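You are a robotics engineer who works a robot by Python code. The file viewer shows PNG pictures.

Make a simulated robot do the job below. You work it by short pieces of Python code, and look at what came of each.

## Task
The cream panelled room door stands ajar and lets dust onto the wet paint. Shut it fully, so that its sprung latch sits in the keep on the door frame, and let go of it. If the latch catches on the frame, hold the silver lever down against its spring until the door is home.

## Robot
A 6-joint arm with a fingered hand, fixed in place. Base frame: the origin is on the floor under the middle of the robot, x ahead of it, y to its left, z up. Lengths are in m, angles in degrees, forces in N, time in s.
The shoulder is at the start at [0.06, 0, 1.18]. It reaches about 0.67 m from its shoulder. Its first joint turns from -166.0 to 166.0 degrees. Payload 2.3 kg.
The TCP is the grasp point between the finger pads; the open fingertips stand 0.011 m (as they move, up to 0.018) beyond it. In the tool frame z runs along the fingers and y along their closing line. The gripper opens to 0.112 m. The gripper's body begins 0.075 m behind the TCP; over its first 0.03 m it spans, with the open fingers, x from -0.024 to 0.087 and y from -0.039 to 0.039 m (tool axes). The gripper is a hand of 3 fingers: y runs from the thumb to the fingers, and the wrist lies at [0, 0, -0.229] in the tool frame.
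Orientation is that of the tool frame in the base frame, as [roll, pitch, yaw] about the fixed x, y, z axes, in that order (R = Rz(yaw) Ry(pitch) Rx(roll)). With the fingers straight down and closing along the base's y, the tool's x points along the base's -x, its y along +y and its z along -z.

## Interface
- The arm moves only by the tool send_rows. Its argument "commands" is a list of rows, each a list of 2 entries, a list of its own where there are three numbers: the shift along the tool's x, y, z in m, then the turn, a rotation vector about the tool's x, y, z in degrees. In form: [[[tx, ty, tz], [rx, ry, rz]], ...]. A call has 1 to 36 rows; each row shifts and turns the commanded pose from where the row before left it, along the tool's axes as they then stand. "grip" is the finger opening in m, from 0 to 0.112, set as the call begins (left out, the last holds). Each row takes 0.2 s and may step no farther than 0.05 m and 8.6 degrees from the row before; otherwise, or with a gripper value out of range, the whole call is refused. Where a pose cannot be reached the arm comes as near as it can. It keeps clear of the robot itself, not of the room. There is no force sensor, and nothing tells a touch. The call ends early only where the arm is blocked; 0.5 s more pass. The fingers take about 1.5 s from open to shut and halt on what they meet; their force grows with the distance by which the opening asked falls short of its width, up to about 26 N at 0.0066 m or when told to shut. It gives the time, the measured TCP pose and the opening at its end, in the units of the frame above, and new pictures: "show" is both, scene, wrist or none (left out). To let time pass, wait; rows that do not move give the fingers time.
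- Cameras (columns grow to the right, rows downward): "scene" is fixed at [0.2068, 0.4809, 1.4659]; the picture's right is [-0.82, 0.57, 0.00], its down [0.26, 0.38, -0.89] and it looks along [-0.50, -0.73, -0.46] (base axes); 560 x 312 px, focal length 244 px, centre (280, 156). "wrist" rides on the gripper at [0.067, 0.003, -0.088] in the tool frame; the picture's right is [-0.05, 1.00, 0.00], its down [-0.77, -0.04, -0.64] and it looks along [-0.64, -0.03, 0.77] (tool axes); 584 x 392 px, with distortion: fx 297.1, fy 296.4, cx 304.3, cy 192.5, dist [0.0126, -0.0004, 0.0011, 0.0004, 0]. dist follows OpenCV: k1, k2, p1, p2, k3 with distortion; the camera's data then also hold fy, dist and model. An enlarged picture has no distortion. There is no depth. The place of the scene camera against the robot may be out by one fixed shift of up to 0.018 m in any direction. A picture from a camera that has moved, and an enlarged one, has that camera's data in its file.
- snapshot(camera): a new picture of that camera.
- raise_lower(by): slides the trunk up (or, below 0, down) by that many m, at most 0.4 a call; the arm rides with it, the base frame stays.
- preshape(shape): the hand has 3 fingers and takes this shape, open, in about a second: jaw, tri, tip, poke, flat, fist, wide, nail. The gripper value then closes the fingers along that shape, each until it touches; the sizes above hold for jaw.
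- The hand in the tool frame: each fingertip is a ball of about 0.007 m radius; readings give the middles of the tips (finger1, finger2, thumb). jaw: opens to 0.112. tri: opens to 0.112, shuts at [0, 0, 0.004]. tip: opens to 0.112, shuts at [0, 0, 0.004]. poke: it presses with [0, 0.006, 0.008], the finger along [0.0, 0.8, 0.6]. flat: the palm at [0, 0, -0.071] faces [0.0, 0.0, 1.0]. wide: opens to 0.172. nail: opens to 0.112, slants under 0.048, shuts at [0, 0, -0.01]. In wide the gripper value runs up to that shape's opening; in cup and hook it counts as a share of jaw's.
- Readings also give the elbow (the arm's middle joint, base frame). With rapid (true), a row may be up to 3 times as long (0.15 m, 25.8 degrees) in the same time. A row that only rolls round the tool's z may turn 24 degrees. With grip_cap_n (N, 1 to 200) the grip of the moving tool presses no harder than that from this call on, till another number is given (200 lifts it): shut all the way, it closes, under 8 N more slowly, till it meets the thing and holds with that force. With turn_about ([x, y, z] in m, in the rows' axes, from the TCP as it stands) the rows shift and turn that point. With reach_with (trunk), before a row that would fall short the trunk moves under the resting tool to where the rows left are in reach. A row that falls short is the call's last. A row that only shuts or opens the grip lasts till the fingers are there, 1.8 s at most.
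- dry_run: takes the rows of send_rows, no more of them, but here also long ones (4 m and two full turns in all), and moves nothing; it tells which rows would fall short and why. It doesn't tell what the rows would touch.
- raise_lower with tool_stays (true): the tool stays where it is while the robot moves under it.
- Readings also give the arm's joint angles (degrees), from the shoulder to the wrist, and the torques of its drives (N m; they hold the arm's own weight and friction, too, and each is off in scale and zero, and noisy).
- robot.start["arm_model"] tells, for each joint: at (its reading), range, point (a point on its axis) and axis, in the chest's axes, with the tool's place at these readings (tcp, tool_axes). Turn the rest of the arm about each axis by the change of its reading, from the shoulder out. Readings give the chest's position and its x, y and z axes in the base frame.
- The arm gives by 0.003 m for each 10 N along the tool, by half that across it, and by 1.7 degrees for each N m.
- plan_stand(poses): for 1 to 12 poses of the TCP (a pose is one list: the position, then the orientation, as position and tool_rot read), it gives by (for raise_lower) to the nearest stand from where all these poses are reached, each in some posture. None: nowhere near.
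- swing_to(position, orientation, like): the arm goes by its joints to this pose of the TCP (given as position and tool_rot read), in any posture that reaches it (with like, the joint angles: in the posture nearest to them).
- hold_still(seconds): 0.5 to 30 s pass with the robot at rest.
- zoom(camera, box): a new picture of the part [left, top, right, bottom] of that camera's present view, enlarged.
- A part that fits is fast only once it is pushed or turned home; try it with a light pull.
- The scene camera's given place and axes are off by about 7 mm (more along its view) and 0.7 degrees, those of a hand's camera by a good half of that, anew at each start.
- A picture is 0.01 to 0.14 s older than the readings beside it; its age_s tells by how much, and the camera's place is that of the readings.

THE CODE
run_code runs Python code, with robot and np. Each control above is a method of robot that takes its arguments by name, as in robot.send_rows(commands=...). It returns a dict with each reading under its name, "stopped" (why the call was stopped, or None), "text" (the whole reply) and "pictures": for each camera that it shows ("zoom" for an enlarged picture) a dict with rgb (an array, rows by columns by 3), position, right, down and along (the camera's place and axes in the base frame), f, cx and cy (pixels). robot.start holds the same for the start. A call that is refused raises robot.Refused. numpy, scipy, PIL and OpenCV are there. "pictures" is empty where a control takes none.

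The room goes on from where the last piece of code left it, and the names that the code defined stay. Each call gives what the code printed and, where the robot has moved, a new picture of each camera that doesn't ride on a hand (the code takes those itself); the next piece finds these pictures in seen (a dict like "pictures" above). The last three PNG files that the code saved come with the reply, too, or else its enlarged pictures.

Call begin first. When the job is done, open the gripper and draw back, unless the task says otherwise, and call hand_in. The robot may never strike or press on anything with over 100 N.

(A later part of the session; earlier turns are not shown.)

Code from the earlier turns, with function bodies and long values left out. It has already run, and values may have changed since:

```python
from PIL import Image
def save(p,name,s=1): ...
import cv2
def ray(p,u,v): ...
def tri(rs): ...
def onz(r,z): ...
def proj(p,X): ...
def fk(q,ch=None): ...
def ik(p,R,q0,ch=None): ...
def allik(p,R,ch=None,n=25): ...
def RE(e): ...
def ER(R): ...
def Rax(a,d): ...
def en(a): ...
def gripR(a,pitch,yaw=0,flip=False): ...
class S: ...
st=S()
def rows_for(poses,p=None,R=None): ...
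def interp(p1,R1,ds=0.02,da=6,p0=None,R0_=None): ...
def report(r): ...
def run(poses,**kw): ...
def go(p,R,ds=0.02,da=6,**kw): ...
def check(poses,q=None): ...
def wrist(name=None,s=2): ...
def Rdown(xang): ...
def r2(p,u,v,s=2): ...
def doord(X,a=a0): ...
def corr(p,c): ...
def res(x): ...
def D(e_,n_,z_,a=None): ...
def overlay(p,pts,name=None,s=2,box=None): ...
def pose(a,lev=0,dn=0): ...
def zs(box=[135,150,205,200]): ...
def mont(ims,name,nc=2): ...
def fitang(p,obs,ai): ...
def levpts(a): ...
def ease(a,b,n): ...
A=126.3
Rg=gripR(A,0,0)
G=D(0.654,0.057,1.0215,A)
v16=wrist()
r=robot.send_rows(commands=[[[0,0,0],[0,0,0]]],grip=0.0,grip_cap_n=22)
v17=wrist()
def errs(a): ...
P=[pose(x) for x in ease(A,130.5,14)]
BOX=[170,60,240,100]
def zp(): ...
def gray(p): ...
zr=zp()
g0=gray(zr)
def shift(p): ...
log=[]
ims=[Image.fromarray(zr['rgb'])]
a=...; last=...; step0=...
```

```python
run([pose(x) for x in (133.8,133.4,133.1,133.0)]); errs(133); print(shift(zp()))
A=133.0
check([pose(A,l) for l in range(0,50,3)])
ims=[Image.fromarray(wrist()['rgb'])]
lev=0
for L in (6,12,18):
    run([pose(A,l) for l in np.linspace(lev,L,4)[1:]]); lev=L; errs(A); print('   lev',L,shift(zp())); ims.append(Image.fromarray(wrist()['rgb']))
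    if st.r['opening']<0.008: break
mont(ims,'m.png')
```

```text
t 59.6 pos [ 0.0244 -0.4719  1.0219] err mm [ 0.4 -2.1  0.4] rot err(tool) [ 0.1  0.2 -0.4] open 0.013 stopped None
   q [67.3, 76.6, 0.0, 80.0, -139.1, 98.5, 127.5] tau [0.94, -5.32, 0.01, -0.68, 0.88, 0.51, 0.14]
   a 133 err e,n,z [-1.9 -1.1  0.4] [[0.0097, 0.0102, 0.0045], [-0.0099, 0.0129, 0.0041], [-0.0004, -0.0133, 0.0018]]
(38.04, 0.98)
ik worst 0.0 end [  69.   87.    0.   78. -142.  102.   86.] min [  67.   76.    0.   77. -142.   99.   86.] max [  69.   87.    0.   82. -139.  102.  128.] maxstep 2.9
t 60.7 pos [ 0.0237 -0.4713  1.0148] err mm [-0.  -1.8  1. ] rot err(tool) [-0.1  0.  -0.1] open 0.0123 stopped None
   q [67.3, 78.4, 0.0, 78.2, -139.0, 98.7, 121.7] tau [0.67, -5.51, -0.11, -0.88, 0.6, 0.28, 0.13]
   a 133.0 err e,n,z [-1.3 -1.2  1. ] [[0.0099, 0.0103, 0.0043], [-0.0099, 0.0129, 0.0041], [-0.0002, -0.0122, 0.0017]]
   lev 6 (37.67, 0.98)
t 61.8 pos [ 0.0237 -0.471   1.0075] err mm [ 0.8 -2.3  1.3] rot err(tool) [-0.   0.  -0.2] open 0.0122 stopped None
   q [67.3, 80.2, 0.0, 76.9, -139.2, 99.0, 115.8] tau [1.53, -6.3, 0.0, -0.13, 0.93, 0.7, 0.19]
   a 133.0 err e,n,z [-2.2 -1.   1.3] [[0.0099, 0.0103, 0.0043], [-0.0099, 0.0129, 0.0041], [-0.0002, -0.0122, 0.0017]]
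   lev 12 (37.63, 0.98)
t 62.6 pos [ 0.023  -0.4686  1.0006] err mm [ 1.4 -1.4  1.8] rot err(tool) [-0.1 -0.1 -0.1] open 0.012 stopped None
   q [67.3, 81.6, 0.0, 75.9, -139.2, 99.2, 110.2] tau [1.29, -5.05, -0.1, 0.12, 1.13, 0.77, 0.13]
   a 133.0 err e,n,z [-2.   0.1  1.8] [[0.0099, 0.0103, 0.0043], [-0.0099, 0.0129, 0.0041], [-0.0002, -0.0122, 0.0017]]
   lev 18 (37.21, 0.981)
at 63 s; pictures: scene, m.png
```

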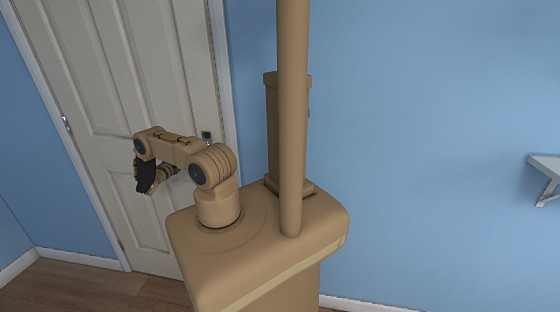

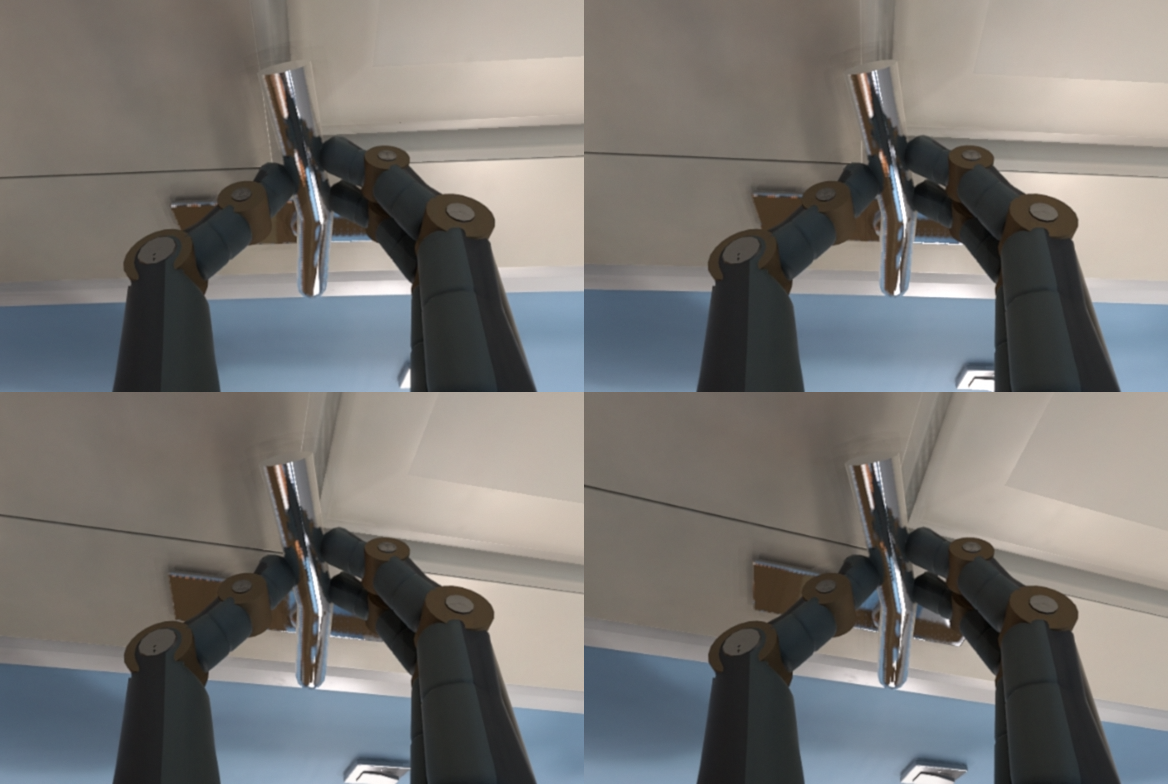

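```python
ims=[]
for L in (22,26,30,34,38,42):
    run([pose(A,l) for l in np.linspace(lev,L,3)[1:]]); lev=L; errs(A); print('   lev',L,shift(zp())); ims.append(Image.fromarray(wrist()['rgb']))
    if st.r['opening']<0.008 or st.r['joint torques'][1]>-2.3 or st.r['position'][2]-st.p[2]>0.0038: break
mont(ims[-4:],'m.png')
```

```text
t 63.4 pos [ 0.0215 -0.4678  0.995 ] err mm [ 1.1 -1.8  1.1] rot err(tool) [-0.1  0.1 -0.1] open 0.012 stopped None
   q [67.5, 82.8, 0.0, 75.6, -139.9, 99.4, 107.0] tau [1.38, -5.39, -0.07, 0.15, 1.12, 0.56, 0.14]
   a 133.0 err e,n,z [-2.1 -0.5  1.1] [[0.0099, 0.0103, 0.0043], [-0.0099, 0.0129, 0.0041], [-0.0002, -0.0122, 0.0017]]
   lev 22 (37.52, 0.979)
t 64.4 pos [ 0.0209 -0.4671  0.9897] err mm [ 1.9 -2.6  0.5] rot err(tool) [ 0.  -0.1 -0.2] open 0.0125 stopped None
   q [67.7, 83.8, 0.0, 74.6, -139.9, 99.4, 103.1] tau [1.83, -4.91, -0.06, -0.47, 0.88, 0.38, 0.13]
   a 133.0 err e,n,z [-3.2 -0.4  0.5] [[0.0099, 0.0103, 0.0043], [-0.0099, 0.0129, 0.0041], [-0.0002, -0.0122, 0.0017]]
   lev 26 (37.5, 0.979)
t 65.3 pos [ 0.0188 -0.465   0.9857] err mm [ 1.4 -2.3  1. ] rot err(tool) [ 0.   0.1 -0.2] open 0.0125 stopped None
   q [67.8, 84.5, 0.0, 74.7, -140.2, 99.6, 99.6] tau [1.66, -5.91, 0.07, -0.01, 0.94, 0.67, 0.15]
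   a 133.0 err e,n,z [-2.6 -0.5  1. ] [[0.0099, 0.0103, 0.0043], [-0.0099, 0.0129, 0.0041], [-0.0002, -0.0122, 0.0017]]
   lev 30 (37.86, 0.981)
t 66.1 pos [ 0.0175 -0.4637  0.9804] err mm [ 1.9 -2.9  0.1] rot err(tool) [-0.  -0.  -0.2] open 0.0124 stopped None
   q [67.9, 85.2, 0.0, 74.8, -140.4, 99.8, 96.2] tau [2.03, -4.99, -0.05, -0.25, 1.26, 0.75, 0.06]
   a 133.0 err e,n,z [-3.5 -0.6  0.1] [[0.0099, 0.0103, 0.0043], [-0.0099, 0.0129, 0.0041], [-0.0002, -0.0122, 0.0017]]
   lev 34 (37.33, 0.979)
t 66.7 pos [ 0.0156 -0.4619  0.9772] err mm [ 2.1 -3.3  1.1] rot err(tool) [-0.1 -0.2 -0.3] open 0.0124 stopped None
   q [68.1, 86.2, 0.0, 74.5, -141.0, 100.4, 92.7] tau [2.32, -5.16, -0.14, -0.02, 1.47, 0.94, 0.08]
   a 133.0 err e,n,z [-3.8 -0.8  1.1] [[0.0099, 0.0103, 0.0043], [-0.0099, 0.0129, 0.0041], [-0.0002, -0.0122, 0.0017]]
   lev 38 (37.47, 0.978)
t 67.6 pos [ 0.0135 -0.4588  0.9716] err mm [ 2.2 -2.6 -0.6] rot err(tool) [-0.1  0.2 -0.4] open 0.012 stopped None
   q [68.2, 86.5, 0.0, 75.4, -141.5, 100.6, 89.7] tau [1.93, -5.22, 0.03, 0.57, 1.62, 1.0, 0.14]
   a 133.0 err e,n,z [-3.4 -0.2 -0.6] [[0.0096, 0.0109, 0.0053], [-0.0099, 0.0129, 0.0041], [-0.0002, -0.0122, 0.0017]]
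   lev 42 (37.19, 0.979)
at 68 s; pictures: scene, m.png
```

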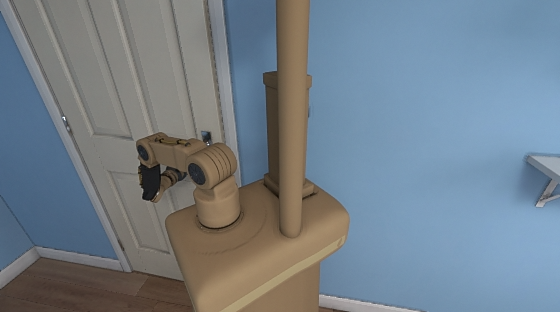

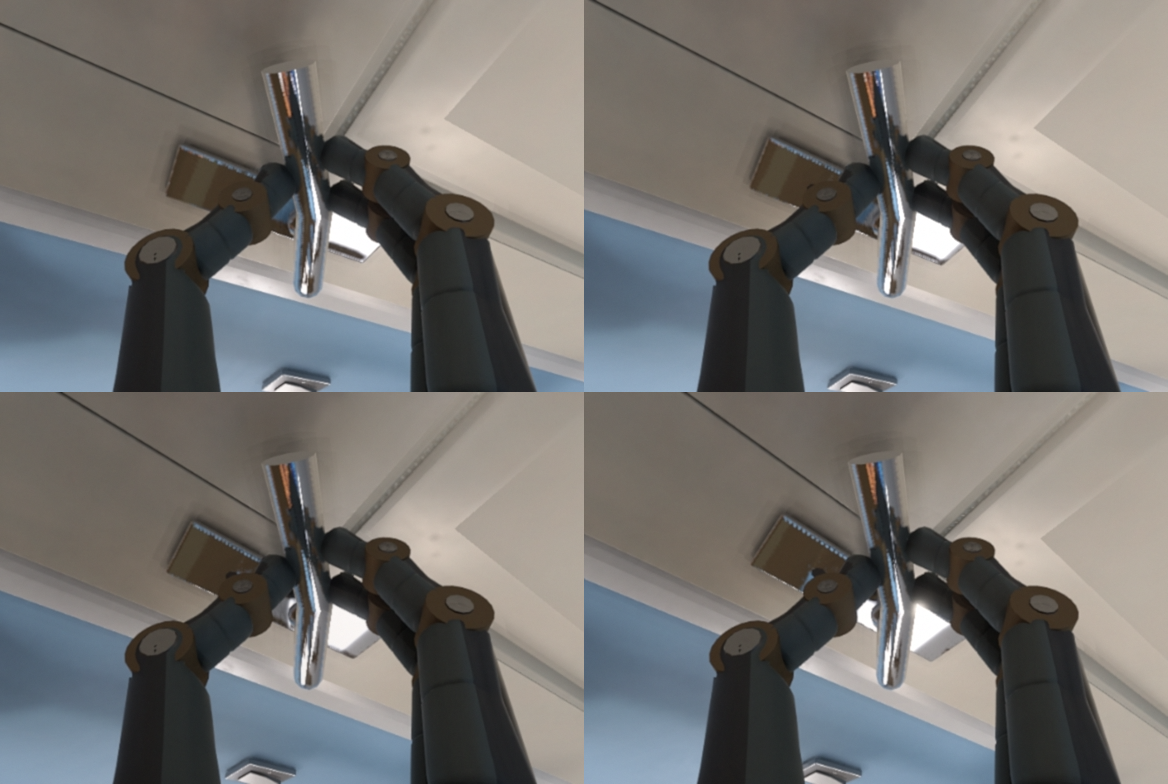

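```python
a=133.0; last=shift(zp())[0]; ims=[]
for k in range(12):
    run([pose(a+0.15,lev),pose(a+0.3,lev)]); a+=0.3; errs(a)
    z=zp(); s,c=shift(z); print('   shift',s,c,'d',round(s-last,2)); ims.append(Image.fromarray(z['rgb']))
    d=s-last; last=s
    if (k>0 and d<1.5) or st.r['opening']<0.008: break
mont([ims[0],ims[len(ims)//2],ims[-2],ims[-1]],'m.png'); v20=wrist('v20.png')
```

```text
t 68.4 pos [ 0.0105 -0.4605  0.9723] err mm [ 2.  -2.1  0.1] rot err(tool) [ 0.  -0.  -0.4] open 0.0119 stopped None
   q [68.8, 86.6, 0.0, 75.1, -142.0, 100.3, 89.7] tau [2.5, -5.0, 0.0, 0.62, 1.71, 0.88, 0.11]
   a 133.3 err e,n,z [-2.9 -0.   0.1] [[0.0096, 0.0109, 0.0053], [-0.0099, 0.0129, 0.0041], [-0.0002, -0.0122, 0.0017]]
   shift 40.47 0.974 d 3.28
t 69.1 pos [ 0.0078 -0.4632  0.9725] err mm [ 2.1 -2.6  0.3] rot err(tool) [-0.2  0.1 -0.3] open 0.0116 stopped None
   q [69.6, 86.5, 0.0, 75.5, -143.1, 99.9, 90.3] tau [2.66, -5.01, 0.03, 0.07, 1.36, 0.72, 0.08]
   a 133.6 err e,n,z [-3.3 -0.3  0.3] [[0.0096, 0.0109, 0.0053], [-0.0099, 0.0129, 0.0041], [-0.0002, -0.0122, 0.0017]]
   shift 44.85 0.975 d 4.38
t 69.9 pos [ 0.0048 -0.4669  0.9734] err mm [ 1.8 -4.1  1.2] rot err(tool) [-0.1 -0.1 -0.3] open 0.0116 stopped None
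   q [70.3, 86.8, 0.0, 74.8, -143.7, 99.4, 90.2] tau [2.58, -3.69, 0.02, 1.36, 1.9, 0.64, 0.12]
   a 133.9 err e,n,z [-4.3 -1.6  1.2] [[0.0096, 0.0109, 0.0053], [-0.0099, 0.0129, 0.0041], [-0.0002, -0.0122, 0.0017]]
   shift 50.23 0.971 d 5.38
t 70.6 pos [ 0.0011 -0.4673  0.9731] err mm [ 0.9 -2.3  0.9] rot err(tool) [-0.2  0.1 -0.3] open 0.0115 stopped None
   q [71.1, 86.7, 0.0, 75.0, -144.6, 99.0, 90.8] tau [2.89, -3.28, -0.01, 1.53, 2.09, 0.72, 0.06]
   a 134.2 err e,n,z [-2.3 -1.   0.9] [[0.0096, 0.0109, 0.0053], [-0.0099, 0.0129, 0.0041], [-0.0002, -0.0122, 0.0017]]
   shift 54.5 0.971 d 4.27
t 71.5 pos [-0.0024 -0.4708  0.9714] err mm [ 0.1 -3.6 -0.8] rot err(tool) [ 0.  -0.  -0.3] open 0.0115 stopped None
   q [71.8, 86.7, 0.0, 74.7, -145.2, 98.4, 90.8] tau [2.48, -5.03, 0.01, 0.44, 1.53, 0.84, 0.14]
   a 134.5 err e,n,z [-2.7 -2.4 -0.8] [[0.0096, 0.0109, 0.0053], [-0.0099, 0.0129, 0.0041], [-0.0002, -0.0122, 0.0017]]
   shift 59.34 0.968 d 4.84
t 72.1 pos [-0.0031 -0.473   0.9725] err mm [ 2.2 -3.6  0.3] rot err(tool) [ 0.3 -0.3 -0.3] open 0.0116 stopped None
   q [72.3, 86.9, 0.0, 74.0, -145.4, 98.0, 90.7] tau [2.36, -5.64, 0.06, -0.45, 1.15, 0.84, 0.1]
   a 134.8 err e,n,z [-4.  -1.   0.3] [[0.0096, 0.0109, 0.0053], [-0.0099, 0.0129, 0.0041], [-0.0002, -0.0122, 0.0017]]
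   shift 62.37 0.964 d 3.03
t 72.7 pos [-0.0048 -0.4736  0.9725] err mm [ 3.2 -1.9  0.3] rot err(tool) [ 0.1 -0.1 -0.4] open 0.0116 stopped None
   q [73.0, 86.9, 0.0, 74.3, -146.5, 97.6, 91.1] tau [3.53, -5.07, 0.0, -0.68, 1.17, 0.6, 0.12]
   a 135.1 err e,n,z [-3.6  0.9  0.3] [[0.0096, 0.0109, 0.0053], [-0.0099, 0.0129, 0.0041], [-0.0002, -0.0122, 0.0017]]
   shift 64.59 0.961 d 2.22
t 73.9 pos [-0.0051 -0.4739  0.9725] err mm [5.6 0.1 0.3] rot err(tool) [-0.1 -0.1 -0.3] open 0.0124 stopped None
   q [73.4, 87.0, 0.0, 74.4, -147.2, 97.5, 91.6] tau [5.23, -6.06, 0.05, -0.65, 1.33, 0.72, 0.07]
   a 135.4 err e,n,z [-3.9  4.   0.3] [[0.0096, 0.0109, 0.0053], [-0.0099, 0.0129, 0.0041], [-0.0002, -0.0122, 0.0017]]
   shift 64.61 0.961 d 0.02
at 74 s; pictures: scene, m.png, v20.png
```

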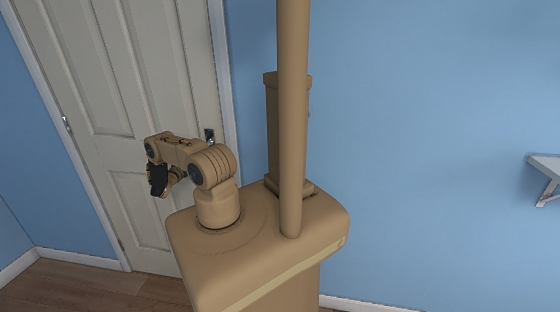

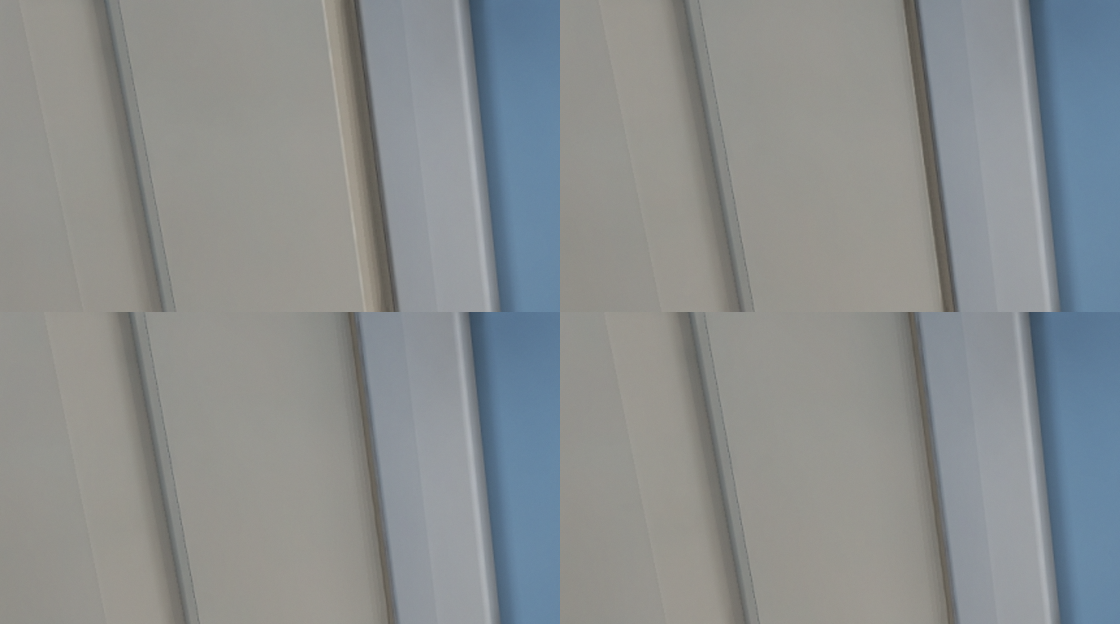

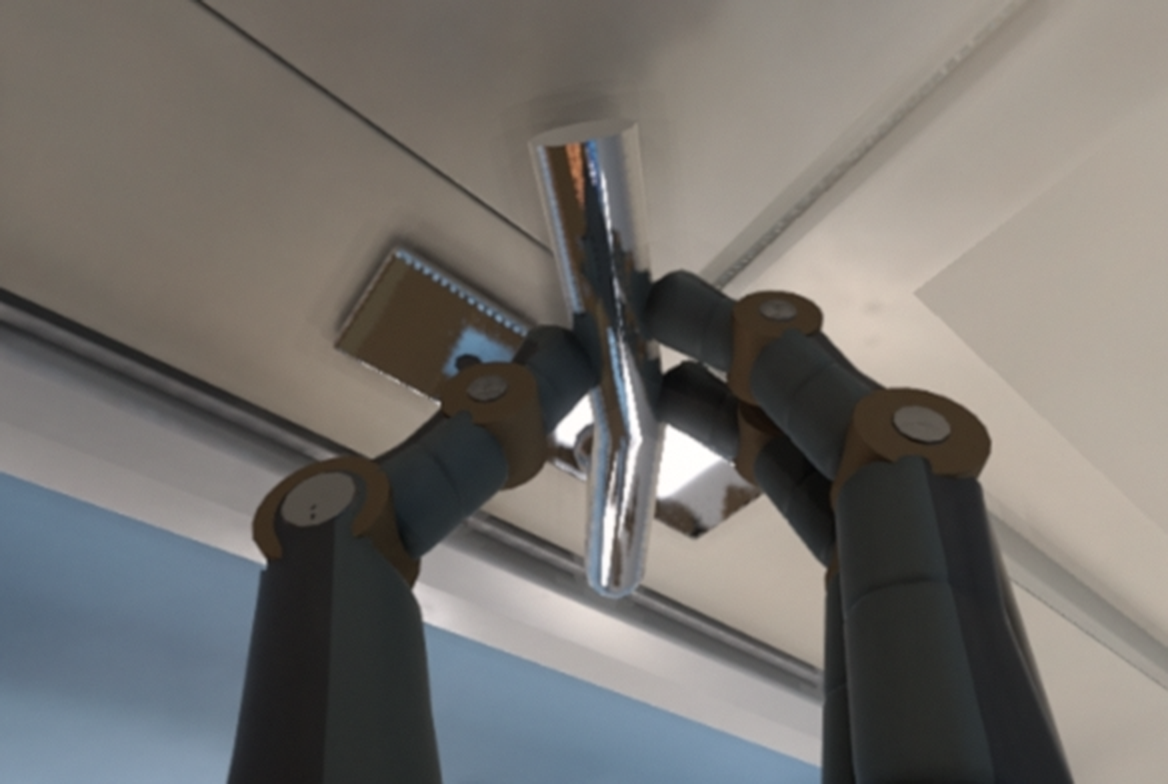

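```python
A=135.35
run([pose(A,l) for l in np.linspace(42,20,9)[1:]]); errs(A); print(shift(zp()))
run([pose(A,l) for l in np.linspace(20,1,8)[1:]]); errs(A); print(shift(zp())); lev=1
v21=wrist('v21.png')
```

```text
t 75.8 pos [ 0.0042 -0.4832  0.9975] err mm [4.3 0.4 1.2] rot err(tool) [-0.1  0.  -0.6] open 0.0122 stopped None
   q [72.1, 82.4, 0.0, 75.4, -144.6, 95.9, 110.5] tau [3.14, -6.7, -0.04, -1.43, 0.65, 0.41, 0.17]
   a 135.35 err e,n,z [-2.7  3.3  1.2] [[0.0097, 0.01, 0.0048], [-0.0099, 0.0129, 0.0041], [-0.0002, -0.0122, 0.0017]]
(64.64, 0.961)
t 77.7 pos [ 0.0062 -0.4857  1.0206] err mm [3.2 0.9 0.4] rot err(tool) [-0.1 -0.1 -0.5] open 0.0122 stopped None
   q [71.8, 77.4, 0.0, 79.0, -143.8, 95.3, 128.4] tau [2.85, -5.67, -0.05, -1.28, 0.77, 0.2, 0.2]
   a 135.35 err e,n,z [-1.7  2.9  0.4] [[0.0098, 0.01, 0.0043], [-0.0099, 0.0129, 0.0041], [-0.0002, -0.0122, 0.0017]]
(64.67, 0.96)
at 78 s; pictures: scene, v21.png
```

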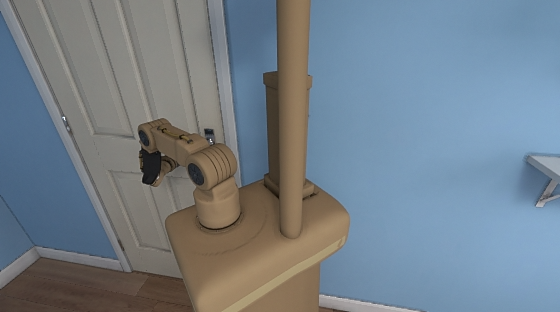

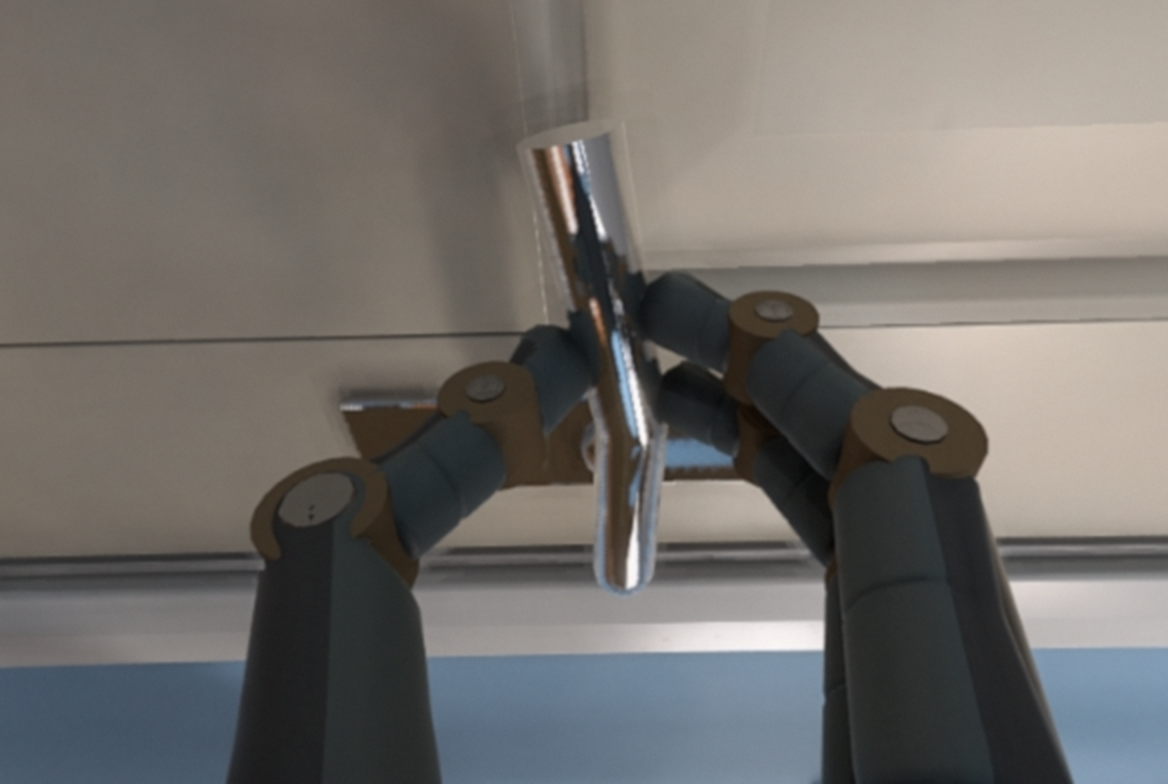

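```python
run([pose(A,0)]); lev=0
for a in (135.0,134.8,134.6,134.45,134.3):
    run([pose(a,0)]); errs(a); s=shift(zp()); print('   shift',s)
    if st.r['joint torques'][0]<-3.5: break
```

```text
t 78.1 pos [ 0.0067 -0.4851  1.0212] err mm [ 3.7  1.5 -0.3] rot err(tool) [ 0.  -0.1 -0.9] open 0.0123 stopped None
   q [71.8, 76.8, 0.0, 79.7, -143.8, 95.1, 129.3] tau [3.1, -6.8, -0.04, -1.6, 0.53, 0.37, 0.22]
t 78.6 pos [ 0.0071 -0.4849  1.0215] err mm [ 1.1 -0.8  0. ] rot err(tool) [ 0.3 -0.1 -0.6] open 0.0122 stopped None
   q [71.4, 76.6, 0.0, 79.5, -143.0, 95.3, 129.1] tau [0.73, -6.41, -0.09, -1.13, 0.42, 0.33, 0.19]
   a 135.0 err e,n,z [-1.3  0.2  0. ] [[0.0098, 0.01, 0.0043], [-0.0099, 0.0129, 0.0041], [-0.0002, -0.0122, 0.0017]]
   shift (64.68, 0.96)
t 79.2 pos [ 0.007  -0.4839  1.0204] err mm [-0.8 -1.3 -1.1] rot err(tool) [-0.  -0.  -0.5] open 0.0121 stopped None
   q [71.1, 76.8, 0.0, 79.5, -142.8, 95.5, 129.0] tau [0.42, -6.07, 0.1, -0.86, 0.26, 0.14, 0.22]
   a 134.8 err e,n,z [-0.3 -1.5 -1.1] [[0.0098, 0.01, 0.0043], [-0.0099, 0.0129, 0.0041], [-0.0002, -0.0122, 0.0017]]
   shift (63.62, 0.961)
t 79.8 pos [ 0.0091 -0.4833  1.021 ] err mm [-0.5 -2.1 -0.5] rot err(tool) [-0.1 -0.1 -0.4] open 0.0116 stopped None
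   q [70.6, 77.0, 0.0, 79.2, -142.5, 96.2, 128.7] tau [2.42, -6.93, 0.05, -1.33, 0.47, 0.21, 0.22]
   a 134.6 err e,n,z [-1.2 -1.9 -0.5] [[0.0101, 0.0074, 0.0044], [-0.01, 0.0107, 0.0033], [-0.0002, -0.0122, 0.0017]]
   shift (63.0, 0.963)
t 80.6 pos [ 0.0139 -0.4792  1.0207] err mm [ 3.   0.9 -0.8] rot err(tool) [ 0.  -0.  -0.3] open 0.0027 stopped None
   q [69.9, 76.9, 0.0, 79.7, -141.9, 96.6, 128.9] tau [1.64, -9.35, -0.04, -2.88, -0.65, 0.61, 0.08]
   a 134.45 err e,n,z [-1.5  2.7 -0.8] [[0.01, -0.0006, 0.0024], [-0.01, -0.0013, 0.0018], [0.0011, -0.0063, 0.0019]]
   shift (64.68, 0.961)
t 81.3 pos [ 0.0135 -0.48    1.0182] err mm [ 1.2 -1.  -3.3] rot err(tool) [ 0.1 -0.5 -0.4] open 0.0 stopped None
   q [69.7, 77.3, 0.0, 78.7, -141.0, 96.6, 128.2] tau [1.0, -9.55, 0.07, -2.66, -0.71, 0.48, 0.09]
   a 134.3 err e,n,z [-1.6  0.2 -3.3] [[0.0101, -0.0018, 0.0026], [-0.0098, -0.0019, 0.0016], [0.0005, -0.0026, 0.001]]
   shift (64.67, 0.961)
at 81 s; pictures: scene, 162_zoom.png, 164_zoom.png, 166_zoom.png
```

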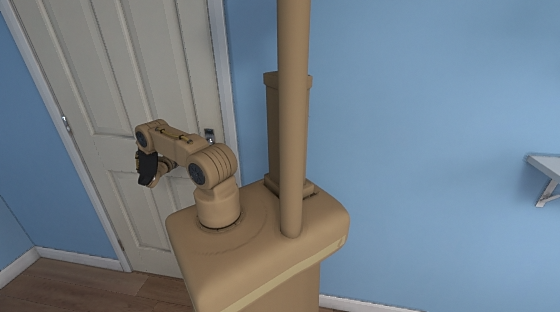

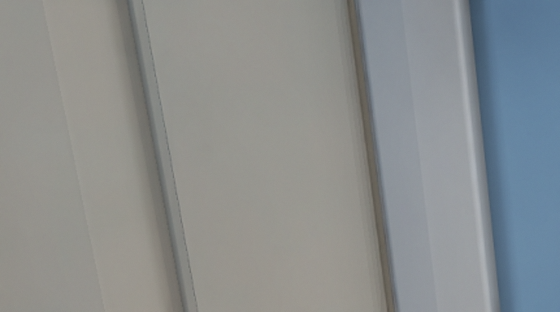

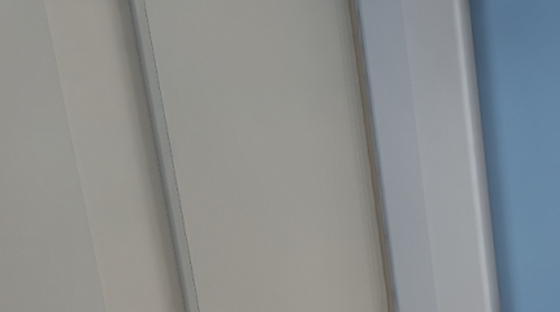

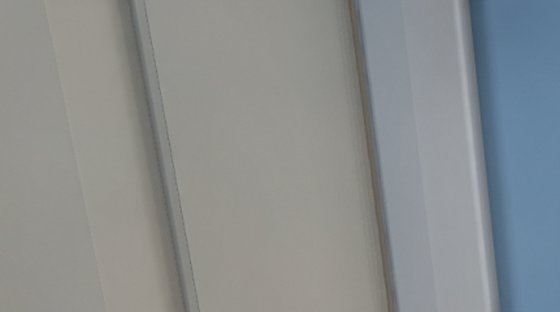

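```python
r=robot.send_rows(commands=[[[0,0,0],[0,0,0]]],grip=0.04); st.r=r; report(r); print(shift(zp()))
v22=wrist(); overlay(v22,levpts(135.0),'v22.png')
Rg=gripR(135,0,0); G=D(0.668,0.057,1.0215,135.0)
go(G+Rg[:,2]*0.001,Rg,ds=0.005); print(shift(zp()))
r=robot.send_rows(commands=[[[0,0,0],[0,0,0]]],grip=0.0,grip_cap_n=14); st.r=r; report(r); print(r['fingertips'],shift(zp()))
v23=wrist(); overlay(v23,levpts(135.0),'v23.png')
```

```text
t 82.5 pos [ 0.0132 -0.4817  1.0218] err mm [ 0.9 -2.7  0.3] rot err(tool) [ 0.  -0.5 -0.3] open 0.0401 stopped None
   q [69.9, 77.2, 0.0, 78.5, -141.2, 96.5, 128.1] tau [0.03, -7.78, 0.03, -1.58, -0.25, 0.32, 0.08]
(64.68, 0.961)
t 84.0 pos [-0.0094 -0.4801  1.0212] err mm [-1.7 -2.  -0.3] rot err(tool) [ 0.2  0.1 -0.2] open 0.0397 stopped None
   q [73.5, 75.7, 0.0, 83.6, -146.0, 96.2, 132.3] tau [0.48, -7.99, -0.09, -1.87, -0.13, 0.26, 0.01]
(64.65, 0.96)
t 86.1 pos [-0.0118 -0.4823  1.0189] err mm [-4.1 -4.2 -2.6] rot err(tool) [ 0.3 -0.1 -0.2] open 0.0068 stopped None
   q [73.7, 75.7, 0.0, 83.2, -146.0, 96.0, 132.1] tau [-2.12, -6.59, 0.06, -1.32, -0.39, 0.17, 0.04]
[[0.0106, 0.0111, 0.0033], [-0.0099, 0.0099, 0.0045], [0.0, -0.0073, 0.0018]] (62.83, 0.963)
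at 86 s; pictures: scene, v22.png, v23.png
```

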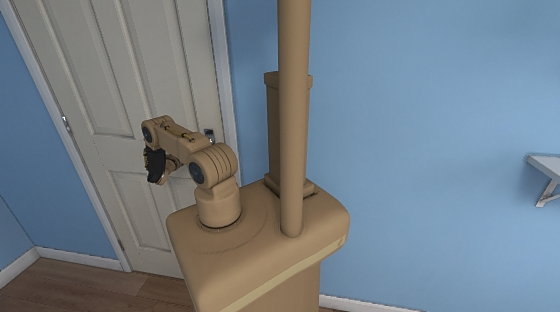

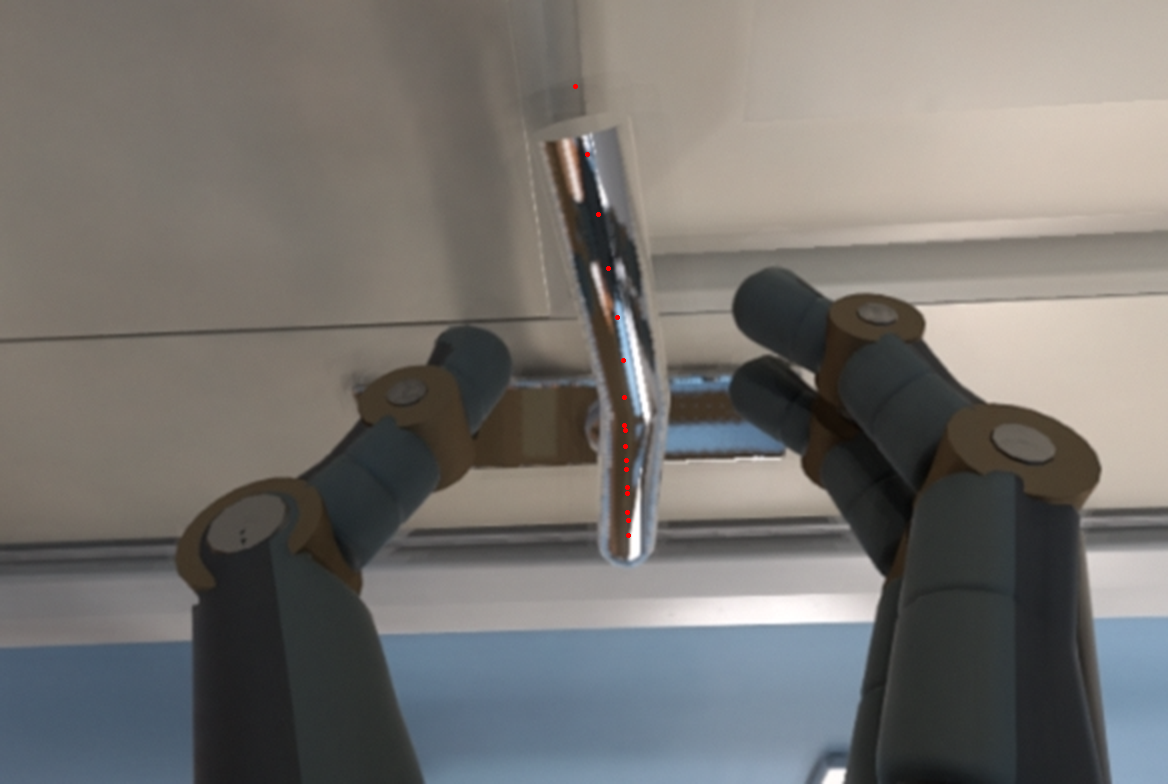

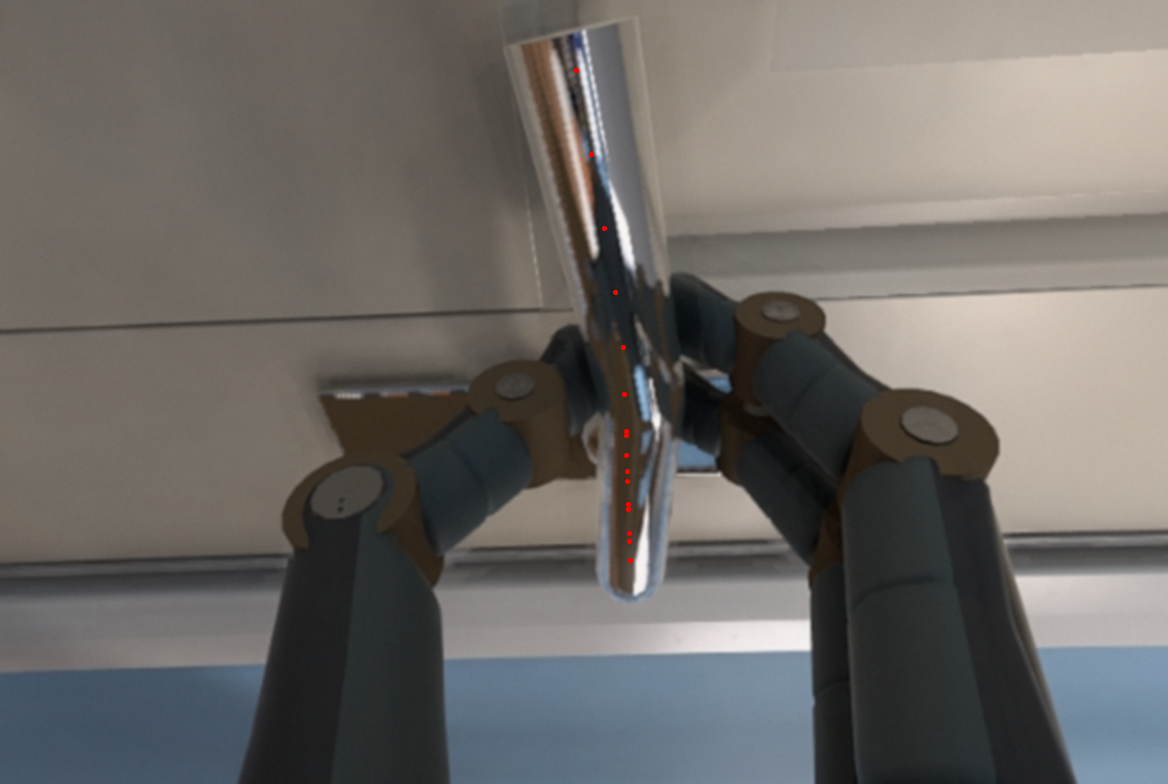

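```python
pb=st.p.copy(); zt=st.R[:,2].copy()
for d in (0.0015,0.003):
    go(pb-zt*d,st.R); errs(135); print('   shift',shift(zp()))
for d in (0.0,-0.003,-0.006):
    go(pb-zt*d,st.R); errs(135); print('   shift',shift(zp()))
```

```text
t 86.4 pos [-0.0117 -0.4822  1.0189] err mm [-5.  -5.2 -2.6] rot err(tool) [ 0.3 -0.2 -0.1] open 0.0063 stopped None
   q [73.6, 75.8, 0.0, 83.2, -145.9, 96.0, 132.1] tau [-3.61, -5.93, 0.08, -0.42, -0.4, 0.02, 0.11]
   a 135 err e,n,z [-0.1 -7.2 -2.6] [[0.0106, 0.0111, 0.0033], [-0.0099, 0.0099, 0.0045], [0.0, -0.0073, 0.0018]]
   shift (62.83, 0.963)
t 86.7 pos [-0.0115 -0.482   1.0187] err mm [-5.9 -6.1 -2.8] rot err(tool) [ 0.3 -0.1 -0.1] open 0.0062 stopped None
   q [73.5, 75.7, 0.0, 83.3, -145.9, 96.1, 132.1] tau [-4.08, -6.26, -0.01, 0.0, -0.28, 0.01, 0.12]
   a 135 err e,n,z [-0.1 -8.4 -2.8] [[0.0106, 0.0111, 0.0033], [-0.0099, 0.0099, 0.0045], [0.0, -0.0073, 0.0018]]
   shift (62.83, 0.963)
t 87.4 pos [-0.0121 -0.4824  1.0192] err mm [-4.4 -4.3 -2.3] rot err(tool) [ 0.3 -0.1 -0.2] open 0.0056 stopped None
   q [73.8, 75.7, 0.0, 83.3, -146.1, 95.9, 132.1] tau [-2.03, -7.15, 0.1, -1.07, -0.32, 0.16, 0.07]
   a 135 err e,n,z [ 0.  -6.1 -2.3] [[0.0097, 0.0102, 0.0038], [-0.0099, 0.0084, 0.0038], [0.0, -0.0073, 0.0018]]
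   shift (62.83, 0.962)
t 87.9 pos [-0.0123 -0.4838  1.0203] err mm [-2.4 -3.6 -1.2] rot err(tool) [ 0.3 -0.1 -0.2] open 0.0044 stopped None
   q [74.2, 75.7, 0.0, 82.8, -146.2, 95.4, 131.9] tau [-1.85, -7.8, 0.07, -1.3, -0.72, 0.23, 0.1]
   a 135 err e,n,z [-0.8 -4.3 -1.2] [[0.0109, 0.0065, 0.0027], [-0.0101, 0.0069, 0.0032], [0.0002, -0.0053, 0.0014]]
   shift (62.84, 0.963)
t 88.6 pos [-0.0159 -0.4867  1.0216] err mm [-3.9 -4.4  0.1] rot err(tool) [ 0.3 -0.1 -0.2] open 0.0028 stopped None
   q [74.6, 75.9, 0.0, 82.3, -146.3, 95.0, 131.9] tau [-1.67, -8.09, 0.09, -1.93, -0.71, 0.52, 0.07]
   a 135 err e,n,z [-0.3 -5.9  0.1] [[0.0098, 0.0046, 0.0023], [-0.0102, 0.0038, 0.0027], [-0.0002, -0.0037, 0.0012]]
   shift (62.86, 0.963)
at 89 s; pictures: scene, 182_zoom.png, 184_zoom.png, 186_zoom.png
```

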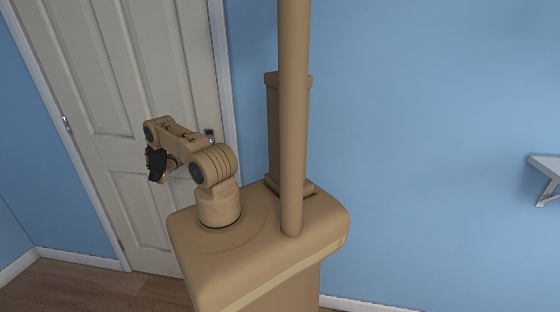

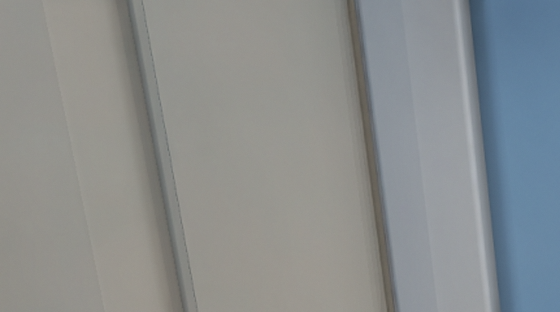

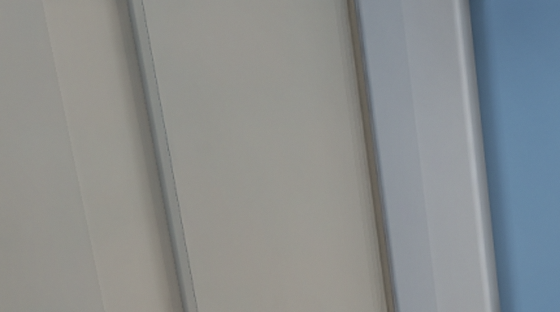

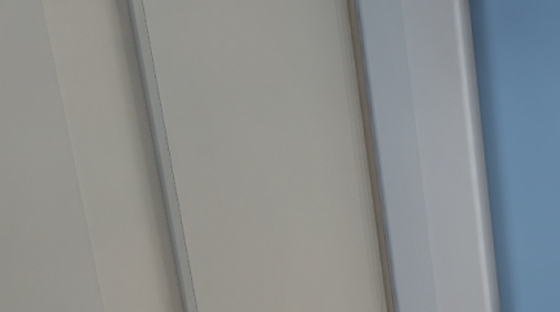

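```python
r=robot.send_rows(commands=[[[0,0,0],[0,0,0]]],grip=0.04); st.r=r; report(r); print(shift(zp()))
G=D(0.685,0.057,1.0215,135.0)
go(G-Rg[:,2]*0.035,Rg,ds=0.008); s=shift(zp()); print(s)
if s[0]<64.3:
    r=robot.send_rows(commands=[[[0,0,0],[0,0,0]]],grip=0.003); st.r=r; report(r); print(r['fingertips'])
    for d in (0.026,0.023,0.021,0.019,0.0175,0.016,0.0145):
        go(G-Rg[:,2]*d,Rg,ds=0.004); s=shift(zp()); print('   d',d,s)
        if s[0]>64.4: break
v24=wrist('v24.png')
```

```text
t 90.0 pos [-0.0132 -0.4854  1.0211] err mm [-1.2 -3.1 -0.4] rot err(tool) [ 0.1 -0.  -0.2] open 0.0407 stopped None
   q [74.4, 75.7, 0.0, 82.5, -146.2, 95.1, 131.9] tau [0.17, -7.51, 0.08, -1.66, -0.23, 0.33, 0.06]
(62.9, 0.962)
t 91.6 pos [ 0.0053 -0.442   1.0215] err mm [-0.4 -1.4  0. ] rot err(tool) [ 0.1 -0.  -0.1] open 0.0407 stopped None
   q [69.0, 72.2, 0.0, 95.8, -145.6, 102.6, 136.8] tau [0.16, -6.65, 0.02, -1.51, -0.04, 0.4, 0.01]
(62.9, 0.962)
t 93.9 pos [ 0.0051 -0.4422  1.0215] err mm [-0.6 -1.6  0. ] rot err(tool) [ 0.1 -0.  -0.2] open 0.0032 stopped None
   q [69.0, 72.3, 0.0, 95.6, -145.5, 102.6, 136.7] tau [0.14, -7.06, -0.01, -1.15, -0.13, 0.37, 0.05]
[[0.0103, 0.0084, 0.0033], [-0.0104, 0.0077, 0.0034], [-0.0001, -0.0092, 0.0037]]
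t 94.9 pos [-0.0018 -0.4482  1.0206] err mm [-1.1 -1.3 -0.9] rot err(tool) [ 0.1 -0.1 -0.1] open 0.0032 stopped None
   q [70.5, 72.7, 0.0, 94.2, -146.4, 101.7, 136.4] tau [0.35, -7.23, -0.02, -0.93, -0.19, 0.32, 0.11]
   d 0.026 (62.88, 0.962)
t 95.4 pos [-0.002  -0.4516  1.0214] err mm [ 0.8 -2.5 -0.1] rot err(tool) [ 0.1 -0.1 -0.2] open 0.0032 stopped None
   q [70.9, 72.9, 0.0, 93.5, -146.6, 101.3, 136.1] tau [-0.18, -6.63, -0.07, -1.44, -0.03, 0.29, 0.0]
   d 0.023 (62.88, 0.962)
t 96.1 pos [-0.0035 -0.4537  1.0204] err mm [ 0.7 -3.2 -1.1] rot err(tool) [ 0.1 -0.  -0.2] open 0.0032 stopped None
   q [71.2, 72.8, 0.0, 93.4, -146.8, 101.0, 136.0] tau [0.49, -7.32, 0.18, -1.01, -0.21, 0.42, 0.11]
   d 0.021 (62.88, 0.962)
t 96.5 pos [-0.0051 -0.4549  1.0212] err mm [ 0.5 -3.  -0.3] rot err(tool) [ 0.1 -0.1 -0.2] open 0.0032 stopped None
   q [71.4, 72.9, 0.0, 92.9, -146.8, 100.8, 135.9] tau [0.56, -6.83, 0.03, -1.64, -0.24, 0.29, 0.03]
   d 0.019 (62.86, 0.962)
t 97.5 pos [-0.0061 -0.4547  1.021 ] err mm [ 0.6 -1.7 -0.5] rot err(tool) [ 0.1 -0.  -0.1] open 0.0039 stopped None
   q [71.8, 73.0, 0.0, 92.6, -147.1, 100.6, 135.9] tau [0.39, -6.96, 0.11, -1.75, -0.23, 0.16, 0.02]
   d 0.0175 (64.66, 0.96)
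at 98 s; pictures: scene, v24.png
```

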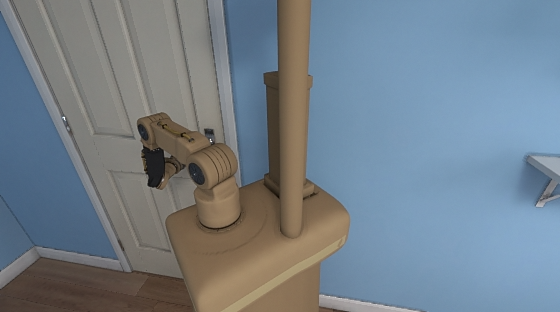

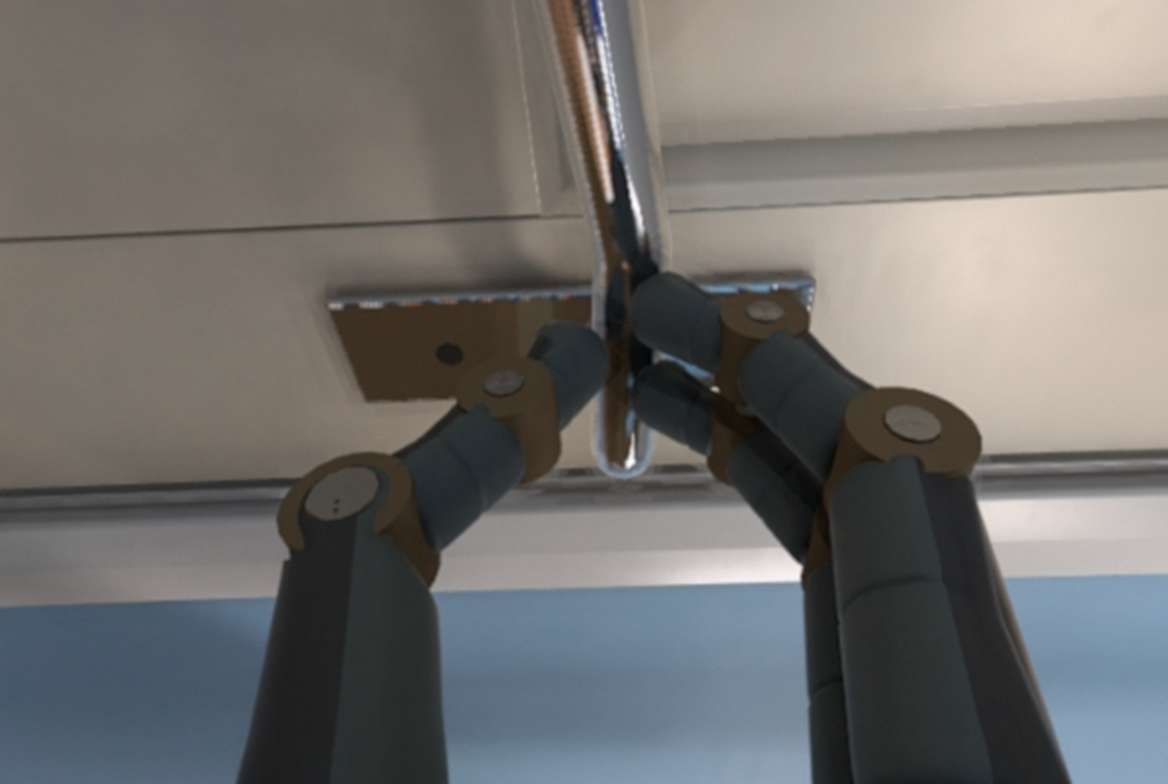

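```python
go(G-Rg[:,2]*0.06,Rg,ds=0.01)
Rf=gripR(135,20,0); pf=D(0.67,0.20,1.08,135.0)
P=interp(pf,Rf,ds=0.015,da=4); check(P); t=robot.dry_run(commands=rows_for(P))['text']; print(t)
if t.startswith('every row'): run(P,grip=0.112)
r=robot.hold_still(seconds=3); st.r=r; report(r); print(shift(zp()))
v25=wrist('v25.png')
zs([40,0,280,290]).resize((1120,624)).save('z.png')
```

```text
t 98.9 pos [ 0.0248 -0.4254  1.0208] err mm [ 1.4 -2.5 -0.7] rot err(tool) [ 0.1 -0.  -0.2] open 0.0039 stopped None
   q [64.3, 71.5, 0.0, 98.5, -142.0, 104.8, 137.4] tau [0.43, -6.86, 0.05, -1.29, -0.06, 0.32, 0.01]
ik worst 0.0 end [  50.   40.    0.  114. -109.   83.  129.] min [  50.   40.    0.  104. -138.   83.  129.] max [  62.   66.    0.  114. -109.  102.  139.] maxstep 4.9
every row is in reach
fingertips at the last pose, as now bent (base frame): [[0.095, -0.389, 1.086], [0.081, -0.375, 1.086], [0.093, -0.377, 1.07]]
t 100.8 pos [ 0.0929 -0.3788  1.0794] err mm [ 0.2 -4.  -0.6] rot err(tool) [-0.1 -0.3 -0.3] open 0.1111 stopped None
   q [50.6, 41.2, 0.0, 112.2, -109.4, 82.9, 127.5] tau [0.44, -6.31, 0.02, -1.51, -0.23, 0.26, 0.08]
t 103.8 pos [ 0.0926 -0.3787  1.0796] err mm [-0.1 -3.9 -0.4] rot err(tool) [-0.1 -0.3 -0.2] open 0.1116 stopped None
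   q [50.6, 41.1, 0.0, 112.3, -109.4, 82.8, 127.6] tau [0.1, -6.03, -0.03, -1.65, -0.28, 0.28, 0.08]
(64.65, 0.963)
at 104 s; pictures: scene, v25.png, z.png
```

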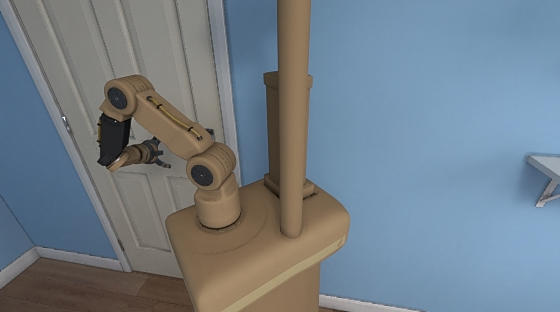

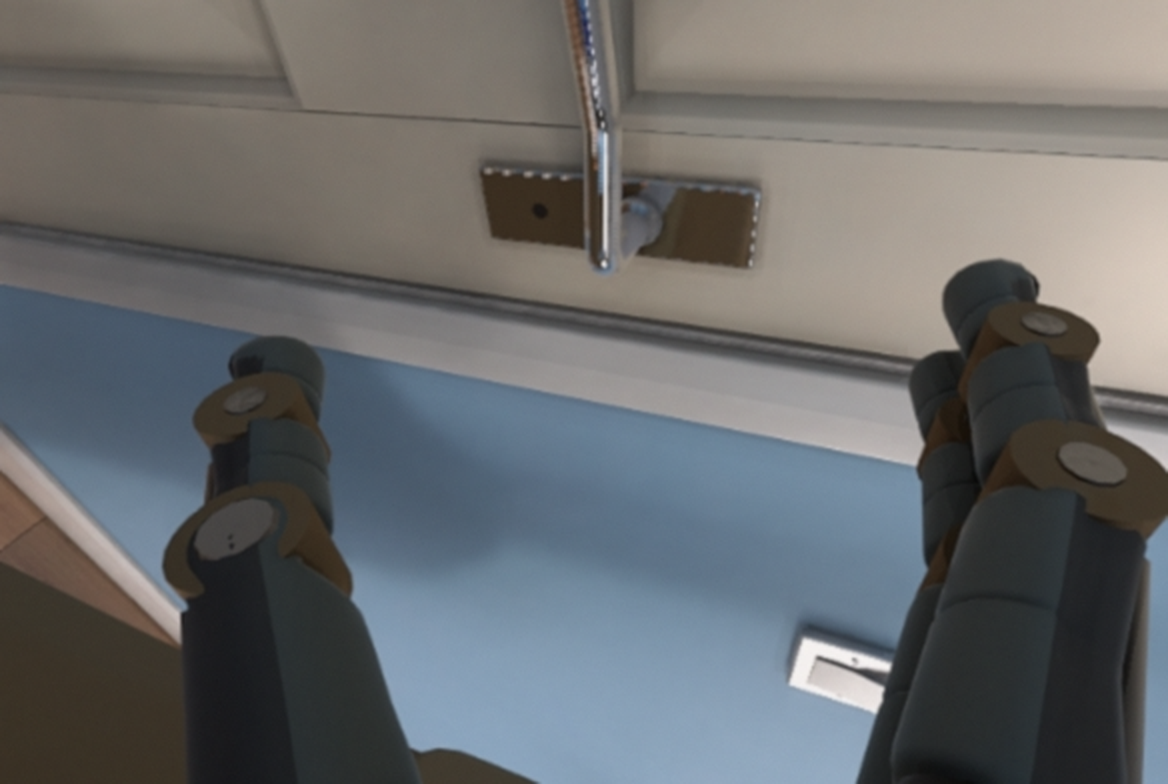

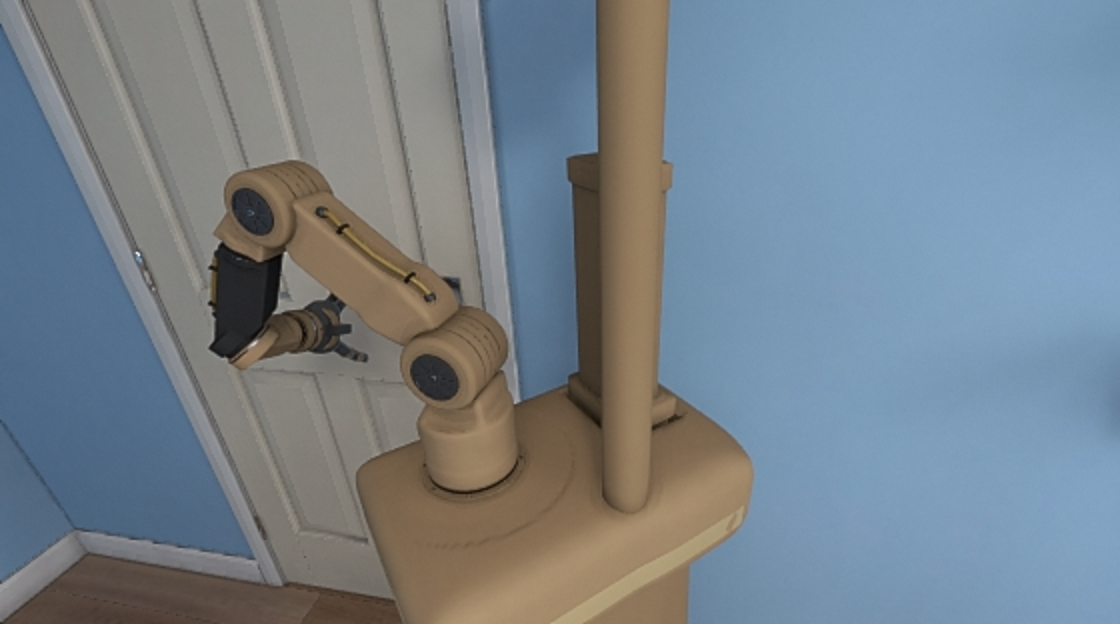

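Request:
hand_in()

```text
Handed in.
```

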